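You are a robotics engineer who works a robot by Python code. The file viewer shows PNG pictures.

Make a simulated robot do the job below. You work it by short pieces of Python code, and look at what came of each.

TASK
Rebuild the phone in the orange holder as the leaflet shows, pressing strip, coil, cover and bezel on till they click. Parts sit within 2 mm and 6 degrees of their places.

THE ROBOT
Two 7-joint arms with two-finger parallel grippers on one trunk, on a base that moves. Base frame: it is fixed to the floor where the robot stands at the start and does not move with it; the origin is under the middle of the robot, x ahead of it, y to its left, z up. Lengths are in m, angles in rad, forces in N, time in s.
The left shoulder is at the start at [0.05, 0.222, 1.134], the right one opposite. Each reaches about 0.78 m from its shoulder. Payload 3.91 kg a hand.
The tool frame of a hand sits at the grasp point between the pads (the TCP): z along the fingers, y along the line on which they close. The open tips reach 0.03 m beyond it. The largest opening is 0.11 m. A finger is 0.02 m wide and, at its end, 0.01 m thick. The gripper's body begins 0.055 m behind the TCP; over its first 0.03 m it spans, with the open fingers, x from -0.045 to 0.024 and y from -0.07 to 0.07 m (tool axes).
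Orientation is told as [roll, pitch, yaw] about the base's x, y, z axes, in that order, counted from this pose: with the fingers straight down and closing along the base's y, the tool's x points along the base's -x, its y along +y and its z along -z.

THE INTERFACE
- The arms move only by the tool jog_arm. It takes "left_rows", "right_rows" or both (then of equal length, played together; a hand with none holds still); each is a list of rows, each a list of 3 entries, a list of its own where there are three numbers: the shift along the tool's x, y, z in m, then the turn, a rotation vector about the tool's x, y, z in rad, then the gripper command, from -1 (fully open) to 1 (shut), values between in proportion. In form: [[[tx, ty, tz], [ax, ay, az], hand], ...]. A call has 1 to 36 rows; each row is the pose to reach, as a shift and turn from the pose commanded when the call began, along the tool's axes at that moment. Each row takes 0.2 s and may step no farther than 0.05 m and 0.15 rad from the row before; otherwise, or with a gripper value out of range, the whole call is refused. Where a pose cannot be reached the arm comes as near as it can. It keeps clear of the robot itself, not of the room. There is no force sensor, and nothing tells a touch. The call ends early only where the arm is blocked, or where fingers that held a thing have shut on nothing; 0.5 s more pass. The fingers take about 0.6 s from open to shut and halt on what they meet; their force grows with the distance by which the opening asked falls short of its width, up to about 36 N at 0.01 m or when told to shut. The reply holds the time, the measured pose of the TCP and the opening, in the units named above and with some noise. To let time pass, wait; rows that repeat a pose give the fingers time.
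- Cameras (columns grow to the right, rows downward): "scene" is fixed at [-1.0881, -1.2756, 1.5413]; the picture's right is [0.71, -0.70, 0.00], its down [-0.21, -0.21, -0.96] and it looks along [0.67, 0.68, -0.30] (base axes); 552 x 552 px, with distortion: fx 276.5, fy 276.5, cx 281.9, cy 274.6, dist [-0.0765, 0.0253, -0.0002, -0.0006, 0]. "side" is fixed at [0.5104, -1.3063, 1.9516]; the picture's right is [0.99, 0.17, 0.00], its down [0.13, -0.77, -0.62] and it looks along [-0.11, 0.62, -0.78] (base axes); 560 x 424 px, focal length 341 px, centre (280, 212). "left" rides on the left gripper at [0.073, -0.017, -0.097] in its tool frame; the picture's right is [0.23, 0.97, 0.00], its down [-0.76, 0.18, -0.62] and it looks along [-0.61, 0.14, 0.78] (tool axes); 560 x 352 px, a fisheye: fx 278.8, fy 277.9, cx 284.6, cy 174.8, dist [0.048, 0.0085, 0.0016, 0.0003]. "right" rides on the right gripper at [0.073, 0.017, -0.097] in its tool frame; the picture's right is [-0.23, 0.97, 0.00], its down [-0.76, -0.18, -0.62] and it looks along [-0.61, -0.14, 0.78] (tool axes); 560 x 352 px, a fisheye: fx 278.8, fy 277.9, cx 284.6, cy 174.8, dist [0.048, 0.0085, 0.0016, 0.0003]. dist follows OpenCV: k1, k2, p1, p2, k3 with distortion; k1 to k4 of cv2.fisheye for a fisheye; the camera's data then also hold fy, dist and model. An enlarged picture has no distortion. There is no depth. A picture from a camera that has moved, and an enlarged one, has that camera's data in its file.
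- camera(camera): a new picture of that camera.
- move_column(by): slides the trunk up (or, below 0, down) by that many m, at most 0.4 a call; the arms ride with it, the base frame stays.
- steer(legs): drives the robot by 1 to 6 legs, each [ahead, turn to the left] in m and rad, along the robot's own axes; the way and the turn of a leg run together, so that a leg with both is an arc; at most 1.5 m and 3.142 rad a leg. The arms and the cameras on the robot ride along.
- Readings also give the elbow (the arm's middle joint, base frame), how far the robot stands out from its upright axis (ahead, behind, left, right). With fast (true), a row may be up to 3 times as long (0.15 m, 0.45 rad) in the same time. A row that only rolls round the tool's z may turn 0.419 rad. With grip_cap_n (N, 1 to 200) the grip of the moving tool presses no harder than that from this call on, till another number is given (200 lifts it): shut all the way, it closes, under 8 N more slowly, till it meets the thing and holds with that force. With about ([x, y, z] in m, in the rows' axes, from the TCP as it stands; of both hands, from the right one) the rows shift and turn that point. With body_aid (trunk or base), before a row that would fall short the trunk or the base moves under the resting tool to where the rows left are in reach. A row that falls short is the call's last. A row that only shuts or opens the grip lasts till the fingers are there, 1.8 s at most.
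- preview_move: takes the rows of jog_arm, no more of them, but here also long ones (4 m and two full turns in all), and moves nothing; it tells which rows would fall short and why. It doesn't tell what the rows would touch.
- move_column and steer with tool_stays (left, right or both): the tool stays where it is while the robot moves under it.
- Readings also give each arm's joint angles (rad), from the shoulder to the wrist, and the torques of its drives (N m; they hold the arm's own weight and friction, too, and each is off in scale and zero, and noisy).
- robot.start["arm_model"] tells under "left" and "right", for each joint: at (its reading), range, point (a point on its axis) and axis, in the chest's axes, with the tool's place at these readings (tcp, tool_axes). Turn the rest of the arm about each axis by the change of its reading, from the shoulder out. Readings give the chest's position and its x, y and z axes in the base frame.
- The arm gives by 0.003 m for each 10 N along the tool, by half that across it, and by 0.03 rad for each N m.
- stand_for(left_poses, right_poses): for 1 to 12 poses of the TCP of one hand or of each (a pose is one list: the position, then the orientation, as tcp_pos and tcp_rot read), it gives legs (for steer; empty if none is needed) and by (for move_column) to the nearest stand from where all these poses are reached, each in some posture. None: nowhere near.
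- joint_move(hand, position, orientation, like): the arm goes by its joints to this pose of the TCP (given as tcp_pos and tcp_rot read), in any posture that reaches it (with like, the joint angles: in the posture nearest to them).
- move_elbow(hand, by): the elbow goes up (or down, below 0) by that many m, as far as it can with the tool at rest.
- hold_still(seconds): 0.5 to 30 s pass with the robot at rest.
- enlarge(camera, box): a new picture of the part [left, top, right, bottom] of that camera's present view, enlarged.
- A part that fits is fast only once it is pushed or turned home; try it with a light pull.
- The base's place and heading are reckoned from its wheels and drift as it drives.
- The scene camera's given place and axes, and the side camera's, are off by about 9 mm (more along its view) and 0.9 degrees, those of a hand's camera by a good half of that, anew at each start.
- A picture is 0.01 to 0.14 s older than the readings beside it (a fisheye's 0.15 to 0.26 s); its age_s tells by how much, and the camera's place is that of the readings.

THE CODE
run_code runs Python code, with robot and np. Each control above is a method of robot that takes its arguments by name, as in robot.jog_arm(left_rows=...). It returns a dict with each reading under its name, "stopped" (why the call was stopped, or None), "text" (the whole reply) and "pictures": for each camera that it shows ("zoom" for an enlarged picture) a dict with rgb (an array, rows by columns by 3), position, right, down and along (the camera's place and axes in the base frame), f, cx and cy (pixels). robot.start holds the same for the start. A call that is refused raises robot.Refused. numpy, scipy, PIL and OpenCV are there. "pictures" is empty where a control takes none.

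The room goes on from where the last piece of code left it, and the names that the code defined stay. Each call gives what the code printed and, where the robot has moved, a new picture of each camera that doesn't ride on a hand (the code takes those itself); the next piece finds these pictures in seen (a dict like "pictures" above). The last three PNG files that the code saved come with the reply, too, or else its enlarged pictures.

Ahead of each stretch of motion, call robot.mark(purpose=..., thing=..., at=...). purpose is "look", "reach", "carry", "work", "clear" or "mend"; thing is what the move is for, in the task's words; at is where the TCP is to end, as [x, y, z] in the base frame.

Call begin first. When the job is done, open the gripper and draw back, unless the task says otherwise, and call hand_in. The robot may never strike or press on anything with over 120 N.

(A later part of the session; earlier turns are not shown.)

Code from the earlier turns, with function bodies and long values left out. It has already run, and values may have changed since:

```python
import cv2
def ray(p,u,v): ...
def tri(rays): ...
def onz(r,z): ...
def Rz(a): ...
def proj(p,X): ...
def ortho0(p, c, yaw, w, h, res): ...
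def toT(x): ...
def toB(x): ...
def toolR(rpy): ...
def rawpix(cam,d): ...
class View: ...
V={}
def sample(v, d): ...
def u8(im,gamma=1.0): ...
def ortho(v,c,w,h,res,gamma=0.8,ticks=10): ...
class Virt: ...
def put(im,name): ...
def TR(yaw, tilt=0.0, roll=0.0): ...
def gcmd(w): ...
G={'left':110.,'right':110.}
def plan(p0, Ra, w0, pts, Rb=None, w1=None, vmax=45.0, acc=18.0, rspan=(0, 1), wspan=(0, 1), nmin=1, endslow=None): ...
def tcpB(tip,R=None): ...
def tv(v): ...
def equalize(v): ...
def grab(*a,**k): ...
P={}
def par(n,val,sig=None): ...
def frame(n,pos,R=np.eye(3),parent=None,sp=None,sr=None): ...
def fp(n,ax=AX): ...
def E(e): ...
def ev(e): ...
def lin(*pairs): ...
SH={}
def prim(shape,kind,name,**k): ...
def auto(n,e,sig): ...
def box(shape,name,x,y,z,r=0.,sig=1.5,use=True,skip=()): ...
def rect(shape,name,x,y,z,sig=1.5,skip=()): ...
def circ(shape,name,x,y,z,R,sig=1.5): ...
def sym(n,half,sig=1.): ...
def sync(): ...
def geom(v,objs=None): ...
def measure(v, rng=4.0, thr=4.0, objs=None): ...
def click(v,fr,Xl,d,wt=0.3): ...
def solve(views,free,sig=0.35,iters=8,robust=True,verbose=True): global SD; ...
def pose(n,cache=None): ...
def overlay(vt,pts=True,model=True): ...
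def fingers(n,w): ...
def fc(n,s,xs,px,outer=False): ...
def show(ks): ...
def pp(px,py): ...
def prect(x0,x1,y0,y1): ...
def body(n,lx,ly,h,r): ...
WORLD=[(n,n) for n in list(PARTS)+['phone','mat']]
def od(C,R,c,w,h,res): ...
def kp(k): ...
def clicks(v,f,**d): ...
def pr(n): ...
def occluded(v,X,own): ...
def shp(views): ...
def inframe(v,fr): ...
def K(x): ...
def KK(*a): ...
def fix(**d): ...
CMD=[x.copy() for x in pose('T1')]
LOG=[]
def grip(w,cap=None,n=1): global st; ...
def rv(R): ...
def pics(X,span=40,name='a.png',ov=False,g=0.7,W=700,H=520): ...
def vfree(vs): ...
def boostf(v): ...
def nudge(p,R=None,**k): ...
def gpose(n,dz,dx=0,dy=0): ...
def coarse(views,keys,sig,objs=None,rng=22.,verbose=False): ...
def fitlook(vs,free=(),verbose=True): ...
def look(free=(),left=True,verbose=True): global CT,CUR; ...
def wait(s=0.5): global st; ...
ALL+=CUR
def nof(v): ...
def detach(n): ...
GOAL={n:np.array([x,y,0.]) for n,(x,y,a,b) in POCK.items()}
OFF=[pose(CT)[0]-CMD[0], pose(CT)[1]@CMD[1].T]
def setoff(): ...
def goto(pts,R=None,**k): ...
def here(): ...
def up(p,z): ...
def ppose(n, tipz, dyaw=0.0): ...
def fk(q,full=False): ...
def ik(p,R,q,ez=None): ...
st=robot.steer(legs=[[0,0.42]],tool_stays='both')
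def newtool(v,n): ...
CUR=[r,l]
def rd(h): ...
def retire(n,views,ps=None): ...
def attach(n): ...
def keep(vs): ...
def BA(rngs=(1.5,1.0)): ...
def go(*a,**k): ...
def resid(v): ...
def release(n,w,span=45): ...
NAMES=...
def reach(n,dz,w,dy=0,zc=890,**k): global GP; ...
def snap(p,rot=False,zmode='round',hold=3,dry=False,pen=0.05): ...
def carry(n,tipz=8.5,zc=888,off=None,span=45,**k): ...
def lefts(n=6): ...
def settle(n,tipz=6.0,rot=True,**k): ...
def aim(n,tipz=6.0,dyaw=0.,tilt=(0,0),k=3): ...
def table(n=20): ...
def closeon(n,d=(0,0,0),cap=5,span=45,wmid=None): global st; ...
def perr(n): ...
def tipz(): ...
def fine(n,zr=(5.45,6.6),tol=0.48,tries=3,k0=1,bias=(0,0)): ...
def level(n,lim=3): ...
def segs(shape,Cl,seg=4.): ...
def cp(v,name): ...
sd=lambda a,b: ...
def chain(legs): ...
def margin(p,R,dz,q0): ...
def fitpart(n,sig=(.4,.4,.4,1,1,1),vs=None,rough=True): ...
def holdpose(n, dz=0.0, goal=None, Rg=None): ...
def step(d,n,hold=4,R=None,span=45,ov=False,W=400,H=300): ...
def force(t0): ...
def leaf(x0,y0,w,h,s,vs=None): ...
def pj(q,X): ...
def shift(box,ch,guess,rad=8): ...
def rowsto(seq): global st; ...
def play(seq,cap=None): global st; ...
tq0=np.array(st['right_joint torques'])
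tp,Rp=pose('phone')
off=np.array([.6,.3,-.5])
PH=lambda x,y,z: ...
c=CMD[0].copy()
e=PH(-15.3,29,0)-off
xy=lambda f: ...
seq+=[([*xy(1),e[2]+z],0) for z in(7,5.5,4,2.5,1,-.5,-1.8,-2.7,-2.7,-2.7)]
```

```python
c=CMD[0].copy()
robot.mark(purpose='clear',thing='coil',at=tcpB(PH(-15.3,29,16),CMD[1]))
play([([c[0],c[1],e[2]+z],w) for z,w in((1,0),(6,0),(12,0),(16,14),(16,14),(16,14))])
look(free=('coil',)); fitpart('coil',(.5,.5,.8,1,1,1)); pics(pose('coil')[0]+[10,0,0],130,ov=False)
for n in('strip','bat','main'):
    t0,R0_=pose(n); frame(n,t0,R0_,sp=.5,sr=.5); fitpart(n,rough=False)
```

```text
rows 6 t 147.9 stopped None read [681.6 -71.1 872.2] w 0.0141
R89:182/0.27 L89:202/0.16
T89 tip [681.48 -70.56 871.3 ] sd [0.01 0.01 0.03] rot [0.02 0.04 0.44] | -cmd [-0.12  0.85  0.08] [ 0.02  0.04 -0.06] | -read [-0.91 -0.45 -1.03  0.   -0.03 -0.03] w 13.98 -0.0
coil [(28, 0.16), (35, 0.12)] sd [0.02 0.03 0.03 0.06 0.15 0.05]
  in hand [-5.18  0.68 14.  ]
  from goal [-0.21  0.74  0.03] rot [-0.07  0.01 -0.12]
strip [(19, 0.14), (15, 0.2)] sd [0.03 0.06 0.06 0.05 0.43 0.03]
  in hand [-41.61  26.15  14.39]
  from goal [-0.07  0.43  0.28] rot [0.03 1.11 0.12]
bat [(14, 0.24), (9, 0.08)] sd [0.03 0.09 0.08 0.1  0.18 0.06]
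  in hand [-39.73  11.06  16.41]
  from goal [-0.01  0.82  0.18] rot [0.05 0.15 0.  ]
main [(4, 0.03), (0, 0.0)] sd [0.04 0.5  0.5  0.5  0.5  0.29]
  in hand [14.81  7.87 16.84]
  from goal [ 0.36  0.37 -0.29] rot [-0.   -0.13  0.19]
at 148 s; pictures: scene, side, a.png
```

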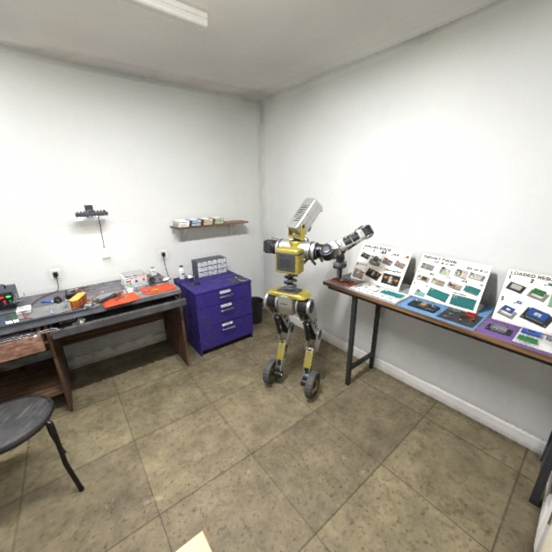

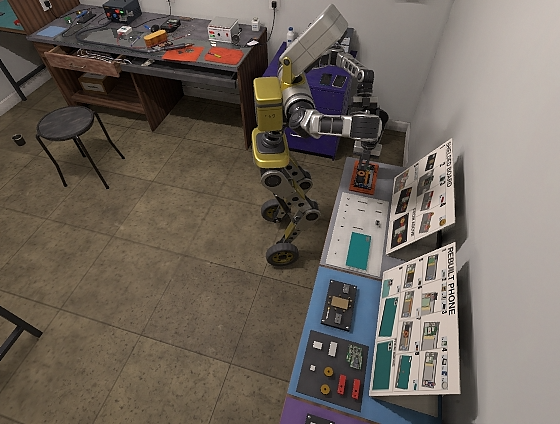

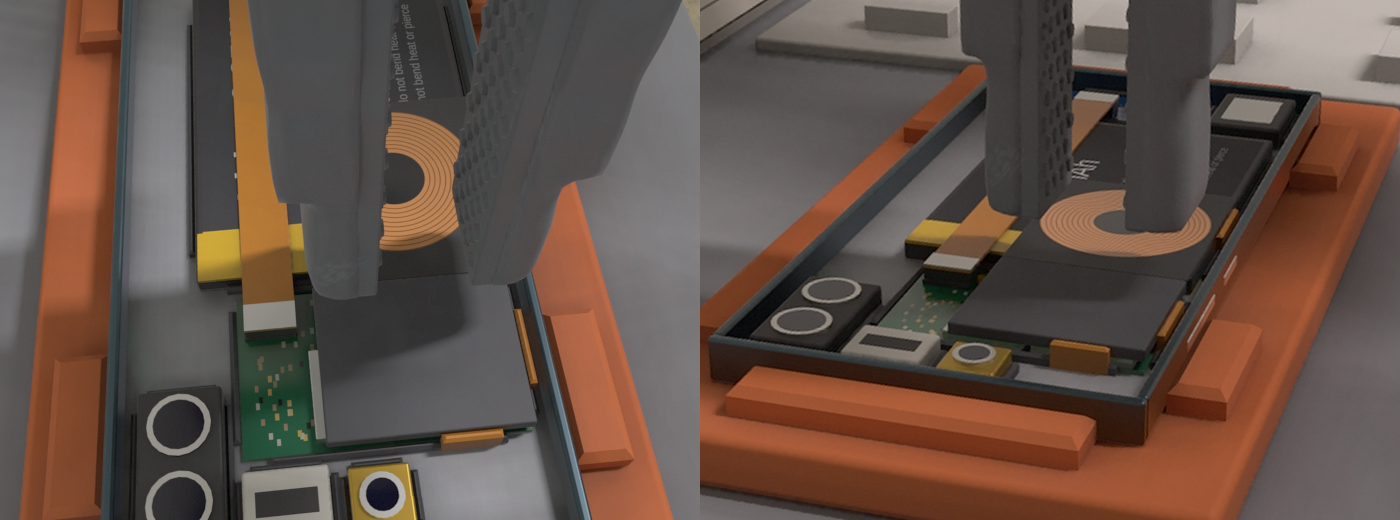

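```python
print(SH['strip'],GOAL['strip'],{k:round(float(v),2) for k,v in P.items() if k.startswith('strip') and '@' not in k})
ts,Rs_=pose('strip')
A=[Virt(CUR[1],ts+Rs_@np.array([0,y,1]),26,700,400,.6) for y in(44,-44)]
B_=[Virt(CUR[0],ts+Rs_@np.array([0,y,1]),26,700,400,.6) for y in(44,-44)]
put(np.vstack([np.hstack([a.im for a in A]),np.hstack([a.im for a in B_])]),'a.png')
p,R=gpose('cover',-1.7)
pv=robot.preview_move(right_rows=chain([([up(here(),895),up(p,895),p],R),([up(p,895),up(PH(0,0,6),895),PH(0,0,6)],TR(-89.5))]))
print(pv['text'])
```

```text
[{'kind': 'box', 'name': 'rib', 'b': [[{'strip.hx': -1.0}, {'strip.hx': 1.0}], [{'strip.yi': -1}, 'strip.yi'], ['strip.p', 'strip.t']], 'r': 0.0, 'use': True, 'skip': ('y',)}, {'kind': 'box', 'name': 'plug1', 'b': [[{'strip.hx': -1.0}, {'strip.hx': 1.0}], [{'strip.yi': 1}, {'strip.hy': 1}], [{'1': 0.0}, 'strip.s']], 'r': 0.0, 'use': True, 'skip': ('y0z1',)}, {'kind': 'rect', 'name': 'st1', 'b': [[{'strip.hx': -1.0}, {'strip.hx': 1.0}], [{'strip.yi': 1}, {'strip.hy': 1}]], 'z': 'strip.s', 'use': True, 'skip': ('x0', 'x1', 'y1')}, {'kind': 'box', 'name': 'plug-1', 'b': [[{'strip.hx': -1.0}, {'strip.hx': 1.0}], [{'strip.hy': -1}, {'strip.yi': -1}], [{'1': 0.0}, 'strip.s']], 'r': 0.0, 'use': True, 'skip': ('y1z1',)}, {'kind': 'rect', 'name': 'st-1', 'b': [[{'strip.hx': -1.0}, {'strip.hx': 1.0}], [{'strip.hy': -1}, {'strip.yi': -1}]], 'z': 'strip.s', 'use': True, 'skip': ('x0', 'x1', 'y0')}] [ 10.15 -12.5    1.9 ] {'strip.hx': 4.48, 'strip.hy': 50.09, 'strip.p': 2.02, 'strip.t': 2.68, 'strip.s': 2.87, 'strip.yi': 44.96, 'strip.x': 707.94, 'strip.rx': -0.14, 'strip.y': -111.96, 'strip.ry': 0.23, 'strip.z': 856.88, 'strip.rz': 0.14}
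every row is in reach
at 148 s; pictures: scene, side, a.png
```

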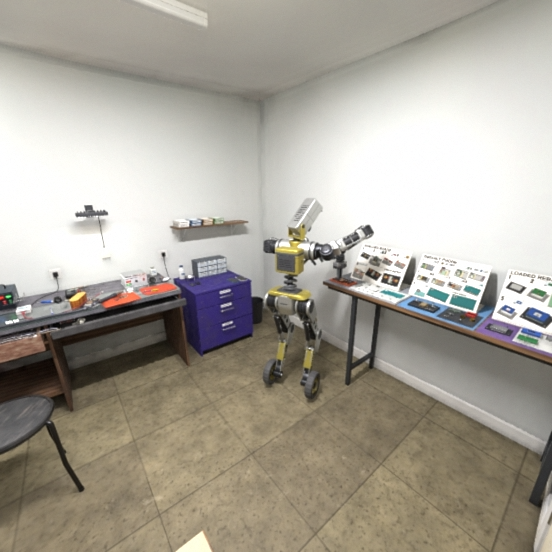

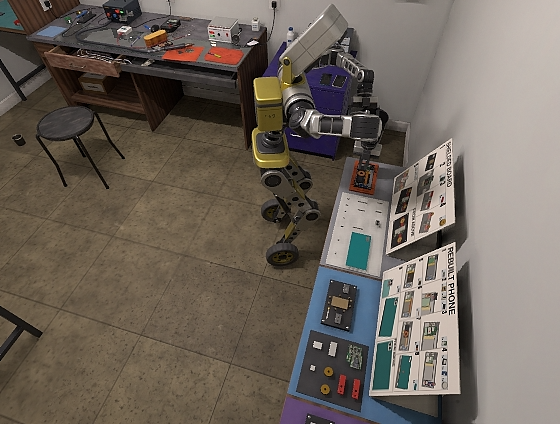

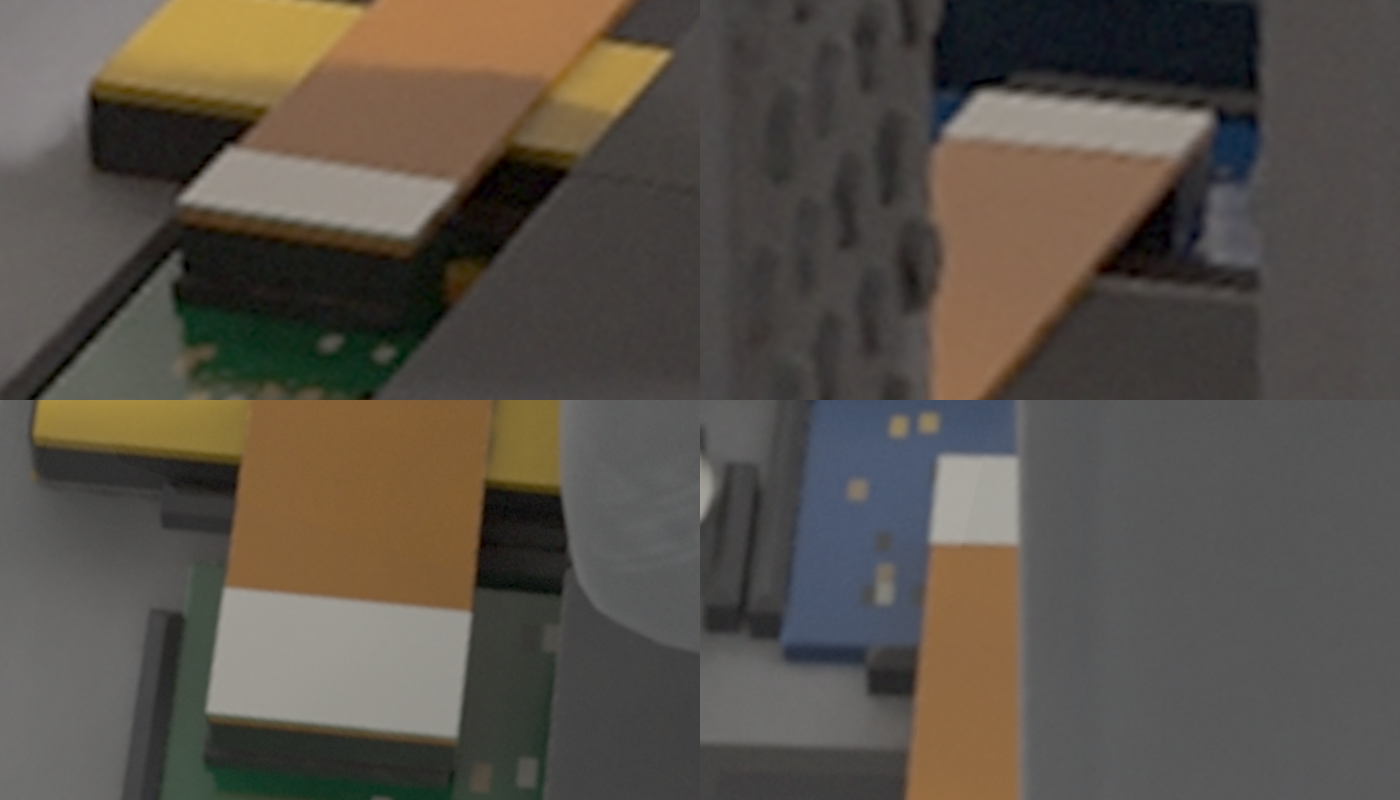

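```python
print([(v.name if hasattr(v,'name') else v.fr, v.C.round(0)) for v in ALL], list(V))
tc=pose('cover')[0]
cands=[]
for k,v in V.items():
    try:
        im=Virt(v,tc,200,460,340,.7).im
        if (im.sum(2)>0).mean()>.6: cands.append((np.linalg.norm(v.C-tc),k,im))
    except Exception as ex: pass
cands.sort(key=lambda x:x[0]); print([(round(a),b) for a,b,_ in cands])
z=robot.enlarge(camera='side',box=[335,225,385,275])['pictures']['zoom']['rgb']
ims=[c[2] for c in cands[:5]]+[cv2.resize(z,(460,340))]
while len(ims)<6: ims.append(ims[-1]*0)
put(np.vstack([np.hstack(ims[:3]),np.hstack(ims[3:])]),'a.png')
```

```text
[('R0', array([ 463., -283., 1217.])), ('R1', array([ 673., -245., 1046.])), ('L0', array([ 609.,  -16., 1224.])), ('L1', array([ 593.,  237., 1005.])), ('S0', array([  655., -1243.,  1953.])), ('R2', array([ 673., -246.,  976.])), ('L2', array([ 593.,  237., 1005.])), ('R4', array([ 670., -246.,  975.])), ('L4', array([ 593.,  237., 1005.])), ('R7k', array([ 701.,  -45., 1017.])), ('R42k', array([ 671., -324.,  977.])), ('L42k', array([ 590.,  239., 1005.]))] ['L0', 'R0', 'S0', 'C0', 'L1', 'R1', 'R2', 'L2', 'R4', 'L4', 'R7k', 'R42k', 'L42k', 'sR', 'sL', 'sS', 'sR0', 'sL1', 'sL0', 'R76', 'L76', 'R77', 'L77', 'R78', 'L78', 'R79', 'L79', 'R80', 'L80', 'R81', 'L81', 'leafS', 'leafS0', 'leafS1', 'leafS2', 'leafS3', 'R82', 'L82', 'R83', 'L83', 'R84', 'L84', 'R85', 'L85', 'R86', 'L86', 'R87', 'L87', 'R88', 'L88', 'R89', 'L89']
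[(323, 'R1'), (502, 'R0'), (502, 'sR0'), (762, 'L2'), (762, 'L4'), (763, 'L1'), (763, 'sL1'), (765, 'L76'), (765, 'L79'), (765, 'L77'), (765, 'L89'), (765, 'L80'), (765, 'L85'), (765, 'L78'), (766, 'L81'), (766, 'L86'), (766, 'L88'), (766, 'L84'), (766, 'L87'), (766, 'L83'), (766, 'L42k'), (766, 'sL'), (766, 'L82'), (1331, 'S0'), (1331, 'sS'), (2016, 'C0')]
at 148 s; pictures: a.png
```

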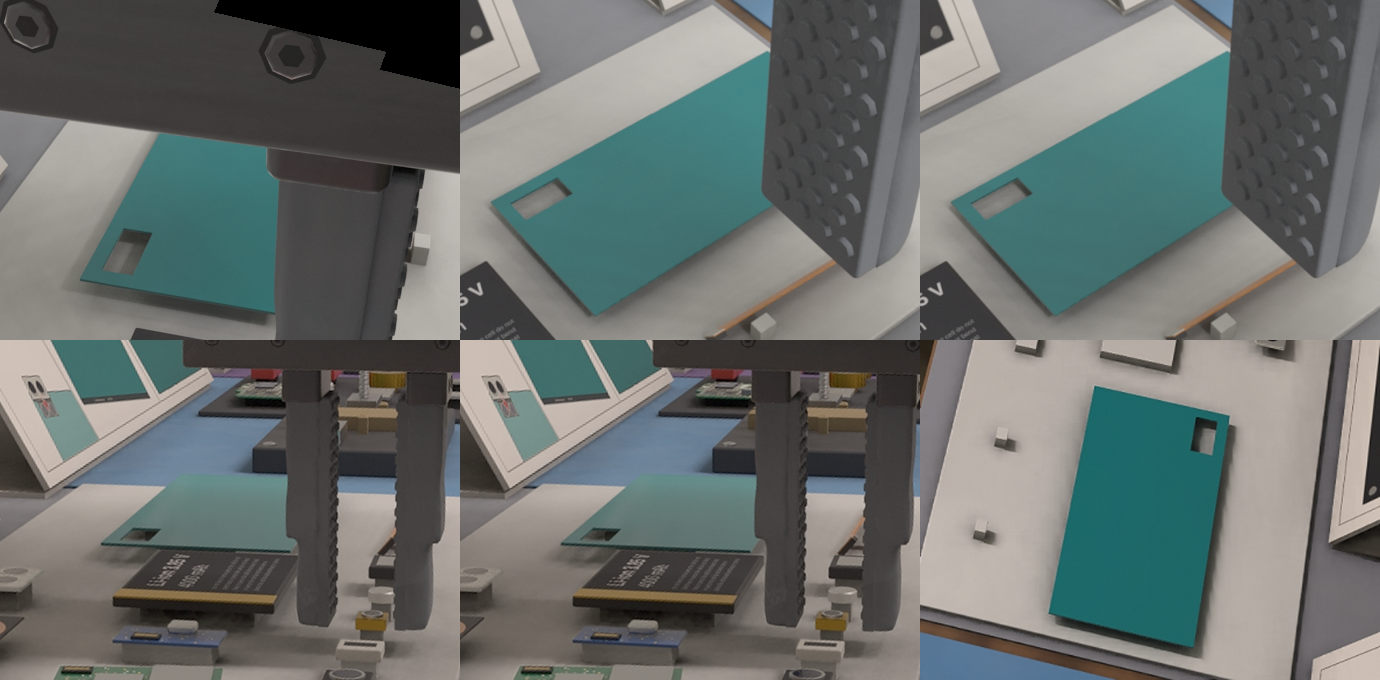

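```python
NAMES['cover']='cover'; NAMES['bezel']='bezel'
GOAL['cover']=np.array([0,0,5.4]); GOAL['bezel']=np.array([26,60,6.2])
print({k:round(float(v),2) for k,v in P.items() if k.startswith('phone') and len(k)<14})
OFF[0]=np.array([0.2,0.3,-0.3])
reach('cover',-1.8,90,zc=892)
ims=pics(pose('cover')[0]+[0,20,0],170,ov=True)
```

```text
{'phone:rcam.x0': 19.0, 'phone:rcam.x1': 33.08, 'phone:rcam.y0': 46.99, 'phone:rcam.y1': 73.01, 'phone:s1.x0': 22.49, 'phone:s1.x1': 29.49, 'phone:s1.y0': 62.6, 'phone:s1.y1': 70.4, 'phone:s2.x0': 22.46, 'phone:s2.x1': 29.47, 'phone:s2.y0': 49.6, 'phone:s2.y1': 57.4, 'phone:ear.x0': 2.0, 'phone:ear.x1': 16.0, 'phone:ear.y0': 62.0, 'phone:ear.y1': 73.0, 'phone:fcam.x0': -11.0, 'phone:fcam.x1': -0.99, 'phone:fcam.y0': 62.99, 'phone:fcam.y1': 73.0, 'phone:main.x0': -33.01, 'phone:main.x1': 16.09, 'phone:main.y0': 28.94, 'phone:main.y1': 59.02, 'phone:band.x0': -33.01, 'phone:band.x1': 22.97, 'phone:band.y0': 16.02, 'phone:band.y1': 26.03, 'phone:blue.x0': -14.0, 'phone:blue.x1': 20.07, 'phone:blue.y0': -73.03, 'phone:blue.y1': -56.0, 'phone:usb.x0': -4.51, 'phone:usb.x1': 4.48, 'phone:usb.y0': -73.0, 'phone:usb.y1': -65.49, 'phone:spk.x0': -33.0, 'phone:spk.x1': -17.0, 'phone:spk.y0': -73.02, 'phone:spk.y1': -52.0, 'phone:spl.x0': -29.81, 'phone:spl.x1': -20.2, 'phone:spl.y0': -68.78, 'phone:spl.y1': -56.19, 'phone:bat.y0': -48.04, 'phone.x': 697.75, 'phone.rx': 0.0, 'phone.y': -99.97, 'phone.ry': 0.0, 'phone.z': 854.7, 'phone.rz': 0.0, 'phone:bat.x0': -33.0, 'phone:bat.x1': 23.08, 'phone:bat.y1': 26.0}
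rows 19 t 152.2 stopped None read [ 735.9 -497.1  850.5] w 0.0906 chest z 1.1317
R90:42/0.20 L90:362/0.14
T90 tip [ 734.99 -497.16  849.95] sd [0.02 0.03 0.03] rot [-0.17 -0.08  0.3 ] | -cmd [ 1.79  0.44 -1.61] [-0.17 -0.08 -0.08] | -read [-0.96  0.19 -0.97 -0.07  0.08 -0.15] w 90.65 0.0
cover [(18, 0.04), (22, 0.1)] sd [0.02 0.03 0.04 0.04 0.09 0.02]
  in hand [-0.15 -1.57 -3.08]
  world [ 733.42 -497.31  853.03] [-0.1   0.01  0.41]
part moved [ 0.01 -0.01 -0.03] | tip - wanted [ 1.59  0.14 -1.31] [-0.17 -0.08 -0.08] [0.499, 1.972, -1.211, 1.485, -1.082, 0.979, -1.724]
at 152 s; pictures: scene, side, a.png
```

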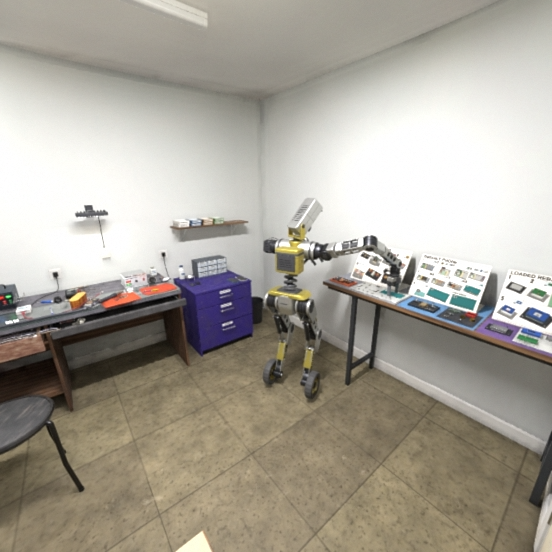

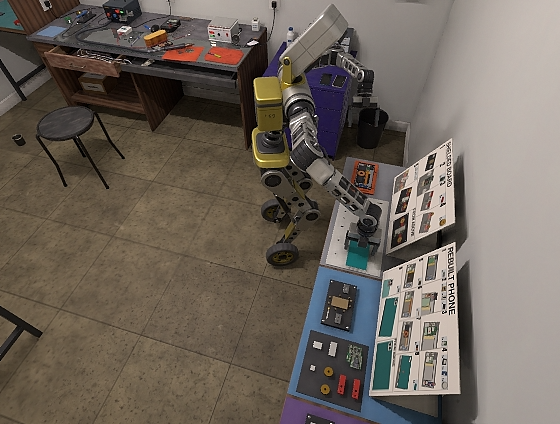

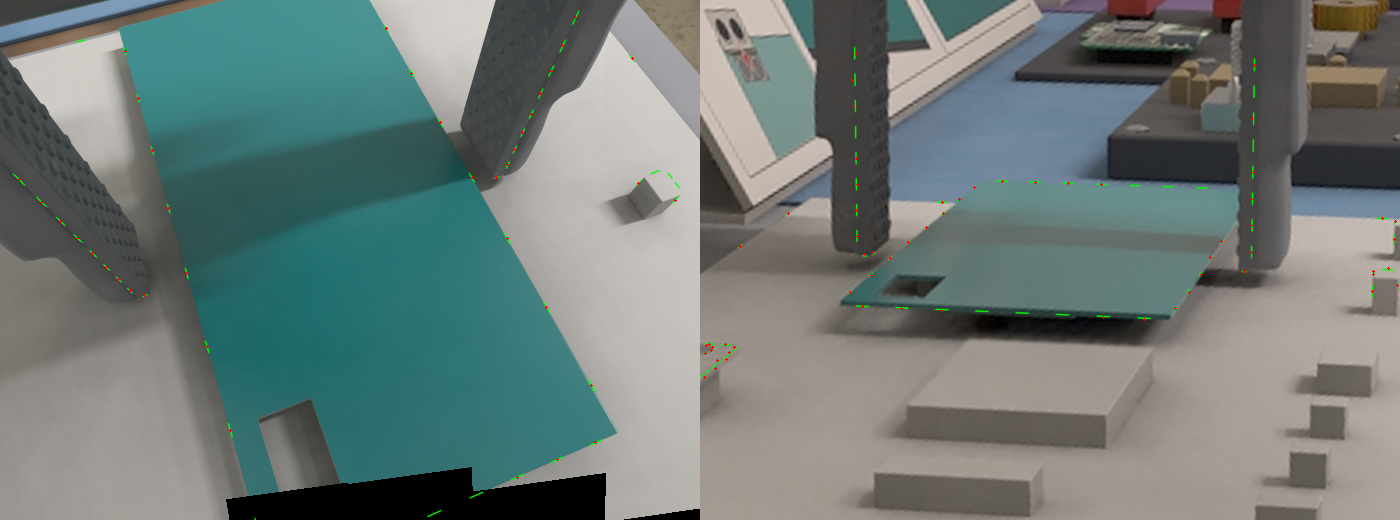

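```python
tp,Rp=pose('phone')
l=CUR[1]
im=Virt(l,PH(0,10,2),135,1400,800,.65)
put(overlay(im),'a.png')
for n in('fcam','ear','rcam','main','spk','blue','motor','bat','strip','coil'):
    e=[m['e'] for m in l.ms if m['fr']==n]
    t,R=pose(n); print(n,(Rp.T@(t-tp)).round(2),GOAL[n],rv(Rp.T@R).round(1),len(e),np.round(np.median(np.abs(e or [0])),2))
print([ (p['name'],p.get('b')) for p in SH['phone'] if p['kind']=='box'][:14])
```

```text
fcam [-5.99 68.01 -0.2 ] [-6. 68.  0.] [-0.4  0.3  0.7] 16 0.17
ear [ 9.16 67.68 -0.19] [ 9.  67.5  0. ] [-1.4 -0.3  0.5] 11 0.09
rcam [25.93 60.05 -0.05] [26. 60.  0.] [-0.1 -0.   0.3] 34 0.12
main [-8.14 44.37 -0.29] [-8.5 44.   0. ] [-0.  -0.1  0.2] 0 0.0
spk [-24.94 -62.22  -0.01] [-25.  -62.5   0. ] [-0.2  0.   0.3] 17 0.1
blue [  3.29 -64.03  -0.02] [  3.  -64.5   0. ] [ 0.2 -0.1 -0. ] 10 0.15
motor [ 28.46 -61.64  -0.21] [ 28.5 -62.    0. ] [-0.4 -0.1  0. ] 10 0.14
bat [ -5.01 -10.18   0.18] [ -5. -11.   0.] [0.  0.1 0. ] 17 0.14
strip [ 10.08 -12.07   2.18] [ 10.15 -12.5    1.9 ] [0.  1.1 0.1] 27 0.16
coil [-15.36  24.39   2.58] [-15.15  23.65   2.55] [-0.1  0.  -0.1] 55 0.09
[('holder', [[{'ho.hx': -1.0}, {'ho.hx': 1.0}], [{'ho.hy': -1.0}, {'ho.hy': 1.0}], [{'1': -11}, 'ho.z']]), ('clb11', [[{'cl.x0': 1}, {'cl.x1': 1}], [{'cl.y0': 1}, {'cl.y1': 1}], [{'1': -2}, 'cl.z']]), ('clb1-1', [[{'cl.x0': 1}, {'cl.x1': 1}], [{'cl.y1': -1}, {'cl.y0': -1}], [{'1': -2}, 'cl.z']]), ('ceb1', [[{'ce.x': -1}, 'ce.x'], [{'ce.y0': 1}, {'ce.y1': 1}], [{'1': -2}, 'cl.z']]), ('clb-11', [[{'cl.x1': -1}, {'cl.x0': -1}], [{'cl.y0': 1}, {'cl.y1': 1}], [{'1': -2}, 'cl.z']]), ('clb-1-1', [[{'cl.x1': -1}, {'cl.x0': -1}], [{'cl.y1': -1}, {'cl.y0': -1}], [{'1': -2}, 'cl.z']]), ('ceb-1', [[{'ce.x': -1}, 'ce.x'], [{'ce.y1': -1}, {'ce.y0': -1}], [{'1': -2}, 'cl.z']]),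 ('rib_rcamx1', [[{'1': 33.35}, {'1': 34.6}], [{'1': 49.2}, {'1': 70.80000000000001}], [{'1': 0.0}, 'rib.h']]), ('rib_rcamy1', [[{'1': 20.0}, {'1': 32.0}], [{'1': 73.35}, {'1': 74.6}], [{'1': 0.0}, 'rib.h']]), ('rib_rcamx-1', [[{'1': 17.4}, {'1': 18.65}], [{'1': 49.2}, {'1': 70.80000000000001}], [{'1': 0.0}, 'rib.h']]), ('rib_rcamy-1', [[{'1': 20.0}, {'1': 32.0}], [{'1': 45.4}, {'1': 46.65}], [{'1': 0.0}, 'rib.h']]), ('rib_earx1', [[{'1': 16.35}, {'1': 17.6}], [{'1': 62.7}, {'1': 72.30000000000001}], [{'1': 0.0}, 'rib.h']]), ('rib_eary1', [[{'1': 2.9999999999999996}, {'1': 15.000000000000002}], [{'1': 73.35}, {'1': 74.6}], [{'1': 0.0}, 'rib.h']]), ('rib_earx-1', [[{'1': 0.40000000000000036}, {'1': 1.6500000000000004}], [{'1': 62.7}, {'1': 72.30000000000001}], [{'1': 0.0}, 'rib.h']])]
at 152 s; pictures: a.png
```

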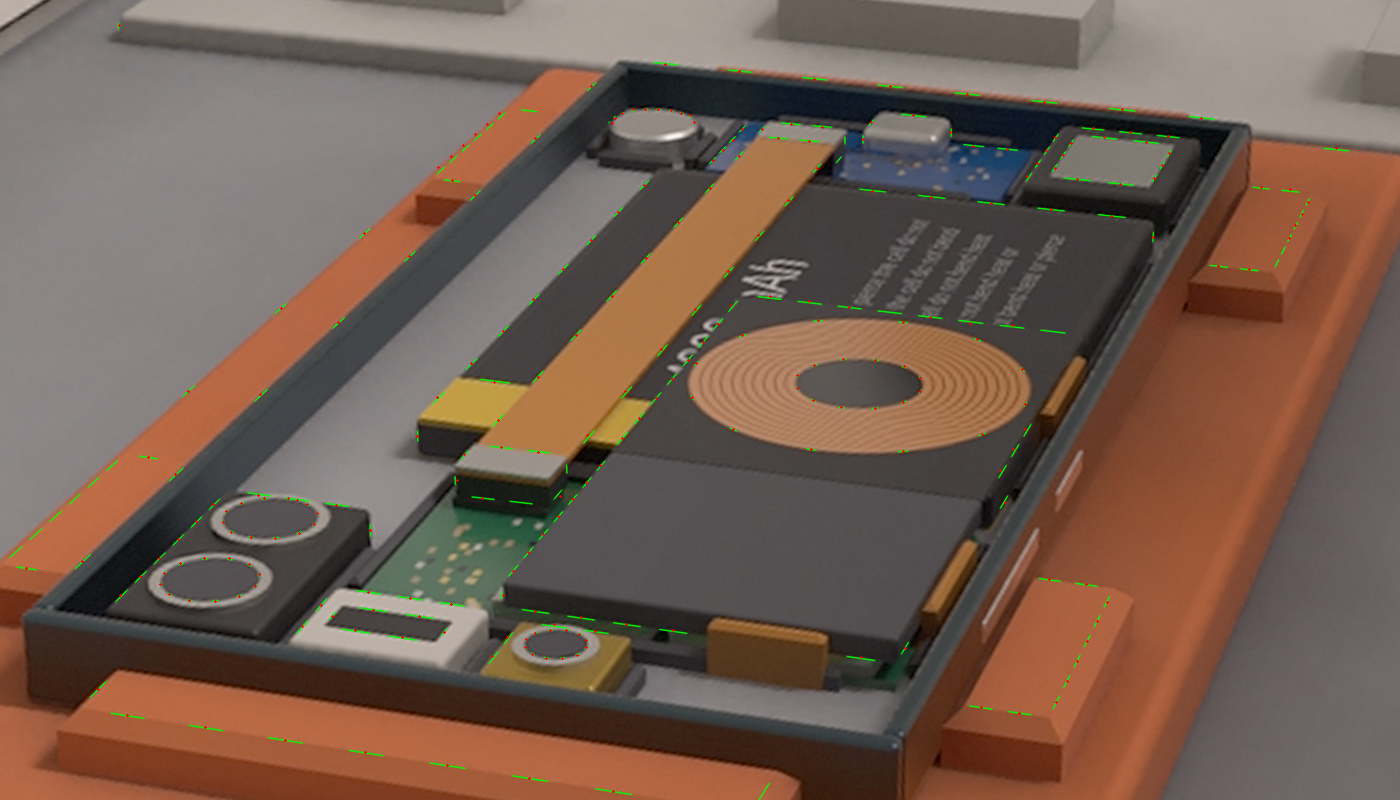

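```python
closeon('cover',d=(-1.5,0,1.0),cap=7,span=170,wmid=84)
ims=pics(pose('cover')[0]+[0,20,0],170,ov=True)
```

```text
close t 153.7 None 0.0754
R91:25/0.28 L91:333/0.13
T91 tip [ 732.69 -497.03  852.21] sd [0.08 0.07 0.05] rot [0.04 0.1  0.35] | -cmd [ 0.99  0.56 -0.35] [ 0.04  0.1  -0.03] | -read [-0.81  0.12 -0.02 -0.04 -0.04 -0.05] w 75.44 0.04
cover [(19, 0.1), (19, 0.15)] sd [0.03 0.03 0.04 0.08 0.04 0.03]
  in hand [-0.5   0.05 -0.91]
  world [ 732.75 -497.53  853.12] [-0.17  0.07  0.53]
T90 T91 dcmd(base) [-1.49  0.19  1.  ] [0. 0. 0.] dact [-2.27  0.42  2.26] [0.23 0.15 0.05] off [ 1.05  0.43 -0.35]
at 154 s; pictures: scene, side, a.png
```

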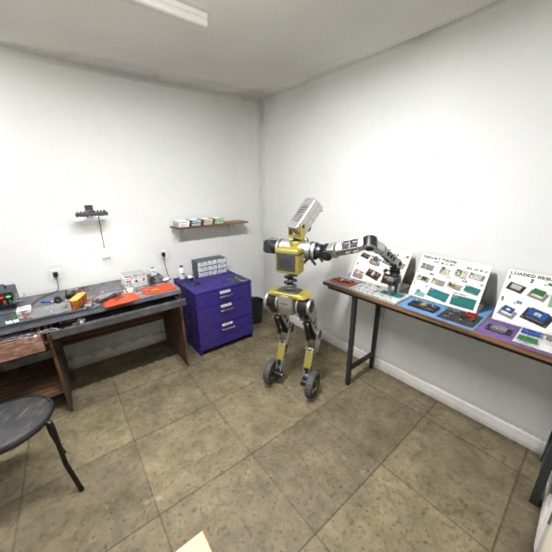

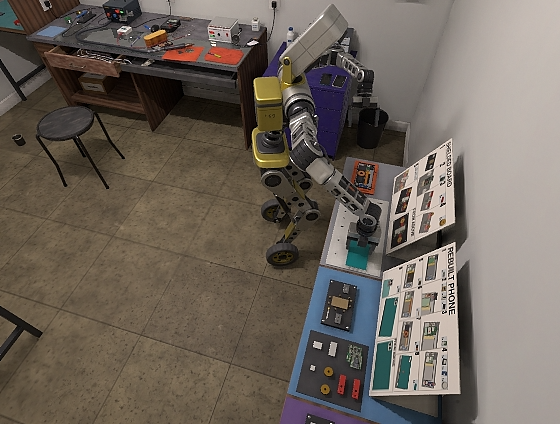

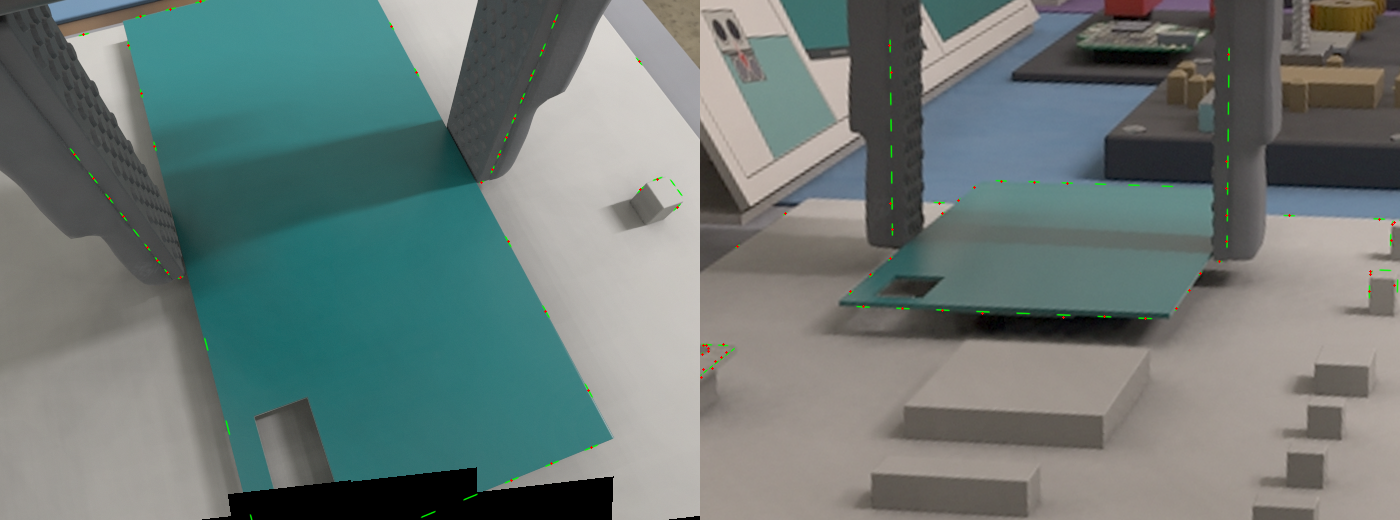

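```python
print([ (p['name'],p['kind'],p.get('b'),p.get('z'),p.get('use'),p.get('skip')) for p in SH['phone'] if 'wall' in p['name'] or 'w'==p['name'][0]])
print({k:round(float(v),2) for k,v in P.items() if k.startswith(('ph.','ho.','cl.','ce.','wall','w.'))})
carry('cover',tipz=10,zc=886,off=[0.2,0.0,0.0],span=180)
ims=pics(PH(0,30,5),150,ov=True)
```

```text
[('wx1', 'box', [[{'w.xi': 1}, {'w.xo': 1}], [{'w.yo': -1}, 'w.yo'], [{'1': -2.0}, 'w.h']], None, True, ('z0', 'y', 'x0')), ('wy1', 'box', [[{'w.xo': -1}, 'w.xo'], [{'w.yi': 1}, {'w.yo': 1}], [{'1': -2.0}, 'w.h']], None, True, ('z0', 'x', 'y0')), ('wx-1', 'box', [[{'w.xo': -1}, {'w.xi': -1}], [{'w.yo': -1}, 'w.yo'], [{'1': -2.0}, 'w.h']], None, True, ('z0', 'y', 'x1')), ('wy-1', 'box', [[{'w.xo': -1}, 'w.xo'], [{'w.yo': -1}, {'w.yi': -1}], [{'1': -2.0}, 'w.h']], None, True, ('z0', 'x', 'y1'))]
{'w.h': 5.33, 'w.xo': 37.72, 'w.xi': 36.4, 'w.yo': 77.72, 'w.yi': 76.4, 'ho.hx': 53.75, 'ho.hy': 95.79, 'ho.z': -2.86, 'cl.z': 2.4, 'cl.x0': 38.8, 'cl.x1': 46.85, 'cl.y0': 39.45, 'cl.y1': 64.43, 'ce.x': 28.48, 'ce.y0': 79.8, 'ce.y1': 86.82}
rows 19 t 157.7 stopped None read [699.8 -98.9 864. ] w 0.0754 chest z 1.1342
chest moved [0.2 0.4 2.5] [0.6, 1.093, -0.649, 2.236, -1.876, 1.813, -0.253]
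R92:57/0.19 L92:118/0.13
T92 tip [698.48 -98.85 863.54] sd [0.02 0.03 0.03] rot [0.09 0.2  0.44] | -cmd [ 0.99  0.63 -1.16] [ 0.09  0.2  -0.07] | -read [-0.8  -0.33  0.01  0.04 -0.05  0.01] w 75.36 -0.01
cover [(19, 0.11), (20, 0.05)] sd [0.03 0.03 0.03 0.06 0.02 0.02]
  in hand [-0.43  0.09 -0.85]
  from goal [0.83 0.7  4.29] rot [-0.14  0.32  0.12]
at 158 s; pictures: scene, side, a.png
```

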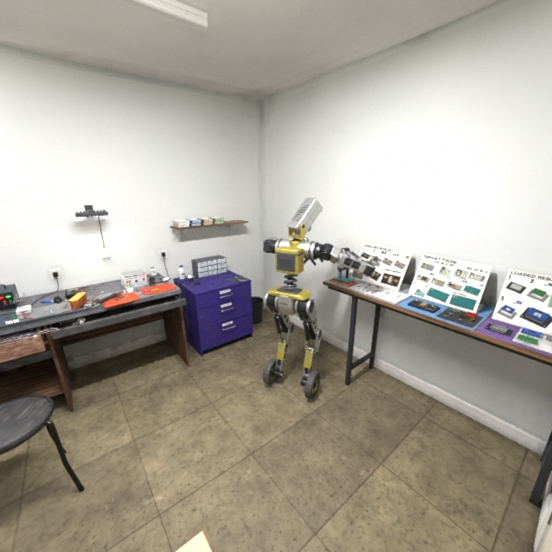

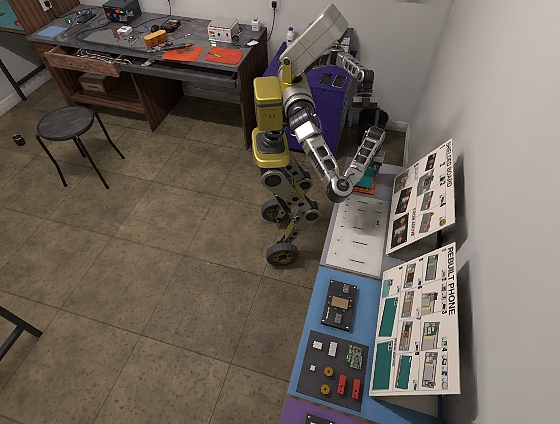

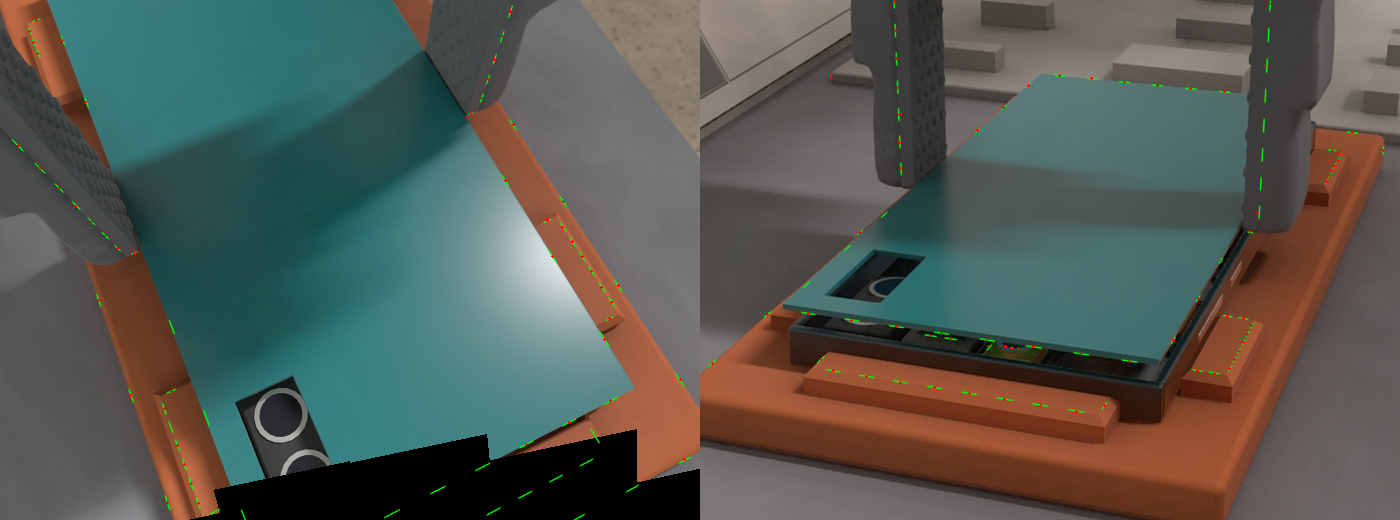

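```python
print(st['text'])
print([j['range'] for j in robot.start['arm_model']['right']['joints']] if 'joints' in robot.start['arm_model']['right'] else robot.start['arm_model']['right'])
q=np.array(st['right_joint angles']); p_,R_,pts,axs=fk(q,True); print(np.round(pts))
print([ (x[0],x[5]) for x in LOG[-8:]])
z=robot.enlarge(camera='scene',box=[290,220,400,310])['pictures']['zoom']['rgb']
z2=robot.enlarge(camera='side',box=[280,100,420,220])['pictures']['zoom']['rgb']
put(np.hstack([cv2.resize(z,(660,540)),cv2.resize(z2,(630,540))]),'a.png')
```

```text
t: 157.7
left_tcp_pos: [0.6467, 0.0487, 0.982]
left_tcp_rot: [0.0, -0.698, -1.427]
left_grip_width: 0.1098
left_joint angles: [1.393, 0.546, -1.388, 1.946, 1.707, -1.054, -0.384]
left_joint torques: [13.69, 0.05, 8.1, 2.32, 0.19, 0.8, -0.03]
left_elbow: [0.4774, 0.4165, 1.0909]
right_tcp_pos: [0.6809, -0.1832, 0.8941]
right_tcp_rot: [-0.004, 0.001, -1.69]
right_grip_width: 0.0754
right_joint angles: [0.6, 1.093, -0.649, 2.236, -1.876, 1.813, -0.253]
right_joint torques: [9.48, 6.08, 3.59, 2.73, 0.0, 0.0, -0.01]
right_elbow: [0.5591, -0.4379, 1.0186]
right joints allow a turn about the tool's z of: [3.316, -2.793]
trunk travel left (down, up): [-0.374, 0.108]
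robot x, y, heading: [0.2836, -0.0216, 0.291]
stands out: [0.444, 0.293, 0.421, 0.553]
chest position: [0.284, -0.0186, 1.1342]
chest axes: [[0.9589, 0.2838, 0.0], [-0.2838, 0.9589, 0.0], [0.0, 0.0, 1.0]]
{'at': [0.04206, 1.82806, 0.60127, 2.24921, -0.94178, 1.8682, -2.2897], 'range': [[-1.15192, 2.96706], [-0.40143, 2.56563], [-2.56563, 2.56563], [0.03491, 2.51327], [-2.86234, 2.86234], [-2.00713, 2.00713], [-3.00197, 3.00197]], 'point': [[0.05, -0.1578, 0.0], [0.05, -0.2222, 0.0], [0.049, -0.3086, 0.0227], [0.0628, -0.5072, 0.0873], [0.1308, -0.4542, 0.1255], [0.2542, -0.3134, 0.1829], [0.2542, -0.3134, 0.1279]], 'axis': [[0.0, -1.0, 0.0], [-0.9991, 0.0, -0.0421], [-0.0107, -0.9671, 0.2542], [-0.5987, 0.2098, 0.773], [0.6303, 0.7189, 0.2931], [-0.7519, 0.6593, -0.0002], [0.0002, -0.0001, -1.0]], 'slides': [False, False, False, False, False, False, False], 'tcp': [0.2543, -0.3134, -0.0071], 'tool_axes': [[-1.0, 0.0009, -0.0002], [0.0009, 1.0, -0.0001], [0.0002, -0.0001, -1.0]]}
[[ 392. -112. 1134.]
 [ 417. -172. 1134.]
 [ 469. -236. 1100.]
 [ 607. -372. 1021.]
 [ 648. -289. 1037.]
 [ 697. -106. 1084.]
 [ 697. -106. 1029.]]
[('T85', array([-0.869,  2.337,  0.517,  2.246, -1.466,  0.906, -0.017])), ('T86', array([-0.864,  2.334,  0.513,  2.253, -1.475,  0.904, -0.01 ])), ('T87', array([-0.864,  2.334,  0.513,  2.253, -1.473,  0.904, -0.01 ])), ('T88', array([-0.85 ,  2.307,  0.489,  2.264, -1.485,  0.906, -0.026])), ('T89', array([-0.808,  2.299,  0.497,  2.272, -1.443,  0.935, -0.047])), ('T90', array([ 0.499,  1.972, -1.211,  1.485, -1.082,  0.979, -1.724])), ('T91', array([ 0.501,  1.979, -1.213,  1.489, -1.077,  0.986, -1.73 ])), ('T92', array([ 0.6  ,  1.093, -0.649,  2.236, -1.876,  1.813, -0.253]))]
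at 158 s; pictures: a.png
```

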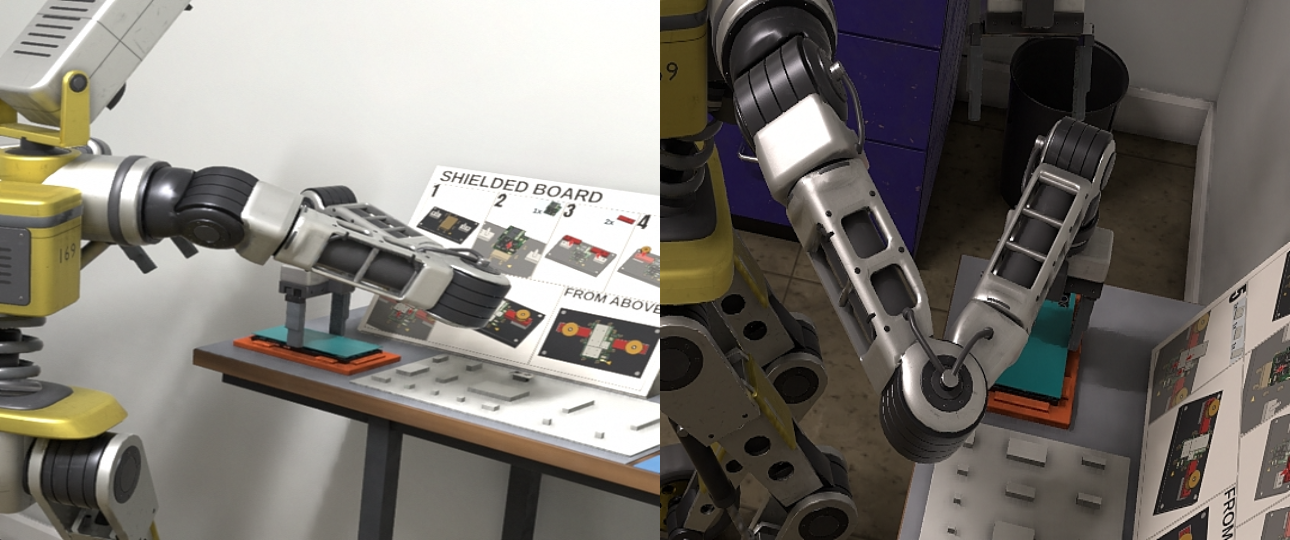

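```python
ok=fine('cover',zr=(5.45,6.8),tol=0.5,tries=1); print(ok)
ims=pics(PH(0,30,5),150,ov=True)
```

```text
== err [0.82 0.7  4.29] tipz 8.84
steps [-0. -1. -3.] expect 0.21
rows 5 t 158.8 stopped None read [698.6 -99.6 861.1] w 0.0754 chest z 1.1342
R93:55/0.25 L93:124/0.14
T93 tip [697.26 -99.19 860.93] sd [0.02 0.02 0.03] rot [0.07 0.11 0.44] | -cmd [ 0.29  0.96 -0.92] [ 0.07  0.11 -0.06] | -read [-1.24  0.06 -0.08  0.12  0.03  0.02] w 75.37 -0.0
cover [(17, 0.1), (23, 0.12)] sd [0.03 0.02 0.03 0.06 0.02 0.03]
  in hand [-0.48  0.29 -0.77]
  from goal [-0.19  0.32  1.6 ] rot [-0.18  0.33 -0.03]
T92 T93 dcmd(base) [-0.6  -0.6  -2.85] [0. 0. 0.] dact [-1.25 -0.18 -2.61] [-0.04 -0.08  0.01] off [ 0.41  0.92 -0.92]
== err [-0.19  0.31  1.6 ] tipz 6.23
True
at 159 s; pictures: scene, side, a.png
```

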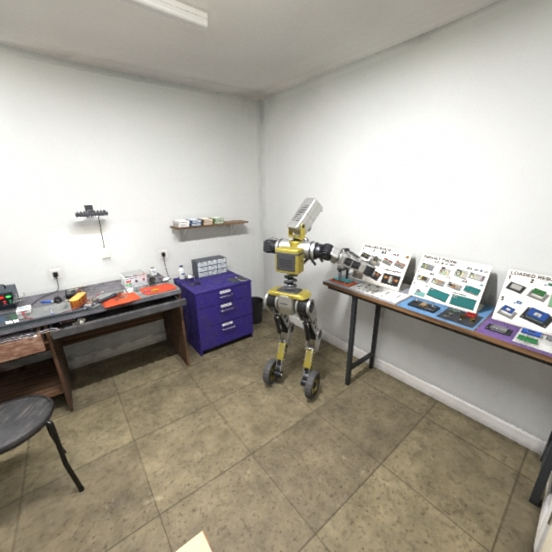

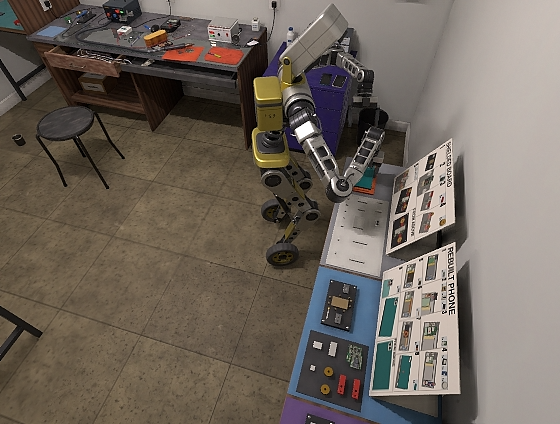

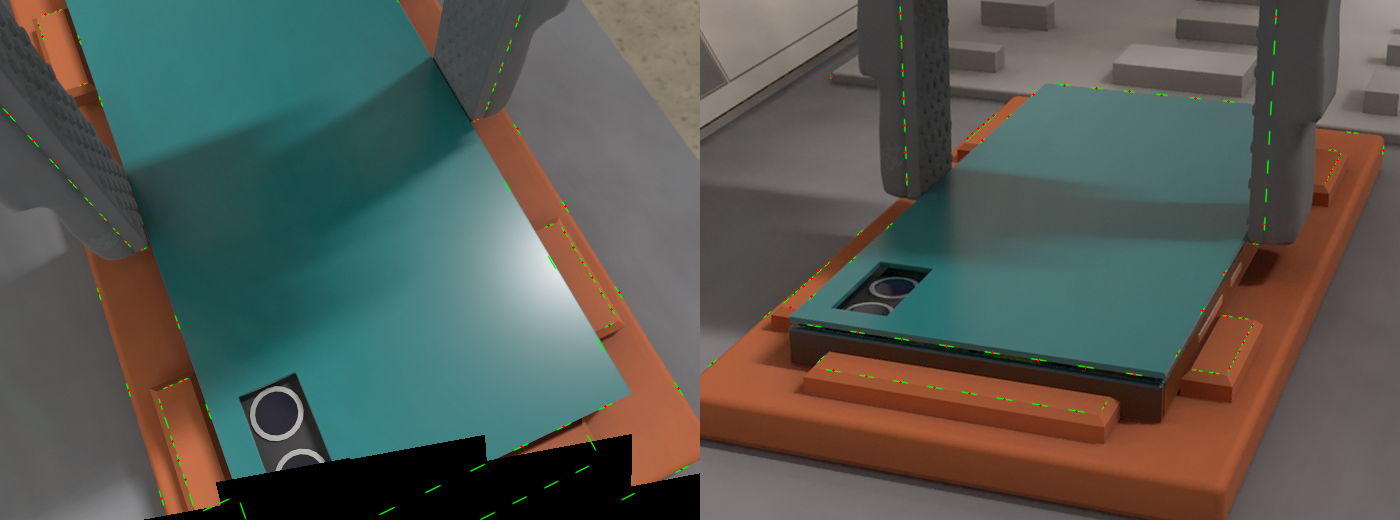

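```python
release('cover',82,span=170)
def corners():
    l=CUR[1]
    ims=[Virt(l,PH(x,y,5),22,466,350,.6).im for x,y in((38,78),(-38,78),(-38,-78))]
    return np.hstack(ims)
put(corners(),'b.png')
```

```text
grip t 159.6 None 0.0826
R94:59/0.20 L94:122/0.19
T94 tip [697.21 -99.23 860.92] sd [0.02 0.02 0.02] rot [0.07 0.06 0.44] | -cmd [ 0.24  0.92 -0.93] [ 0.07  0.06 -0.06] | -read [-1.21  0.09 -0.05  0.13 -0.08  0.03] w 82.51 0.02
cover [(20, 0.12), (26, 0.19)] sd [0.02 0.03 0.03 0.02 0.06 0.03]
  in hand [-0.37  0.46 -0.55]
  from goal [-0.07  0.39  1.37] rot [-0.19 -0.06 -0.01]
at 160 s; pictures: scene, side, a.png, b.png
```

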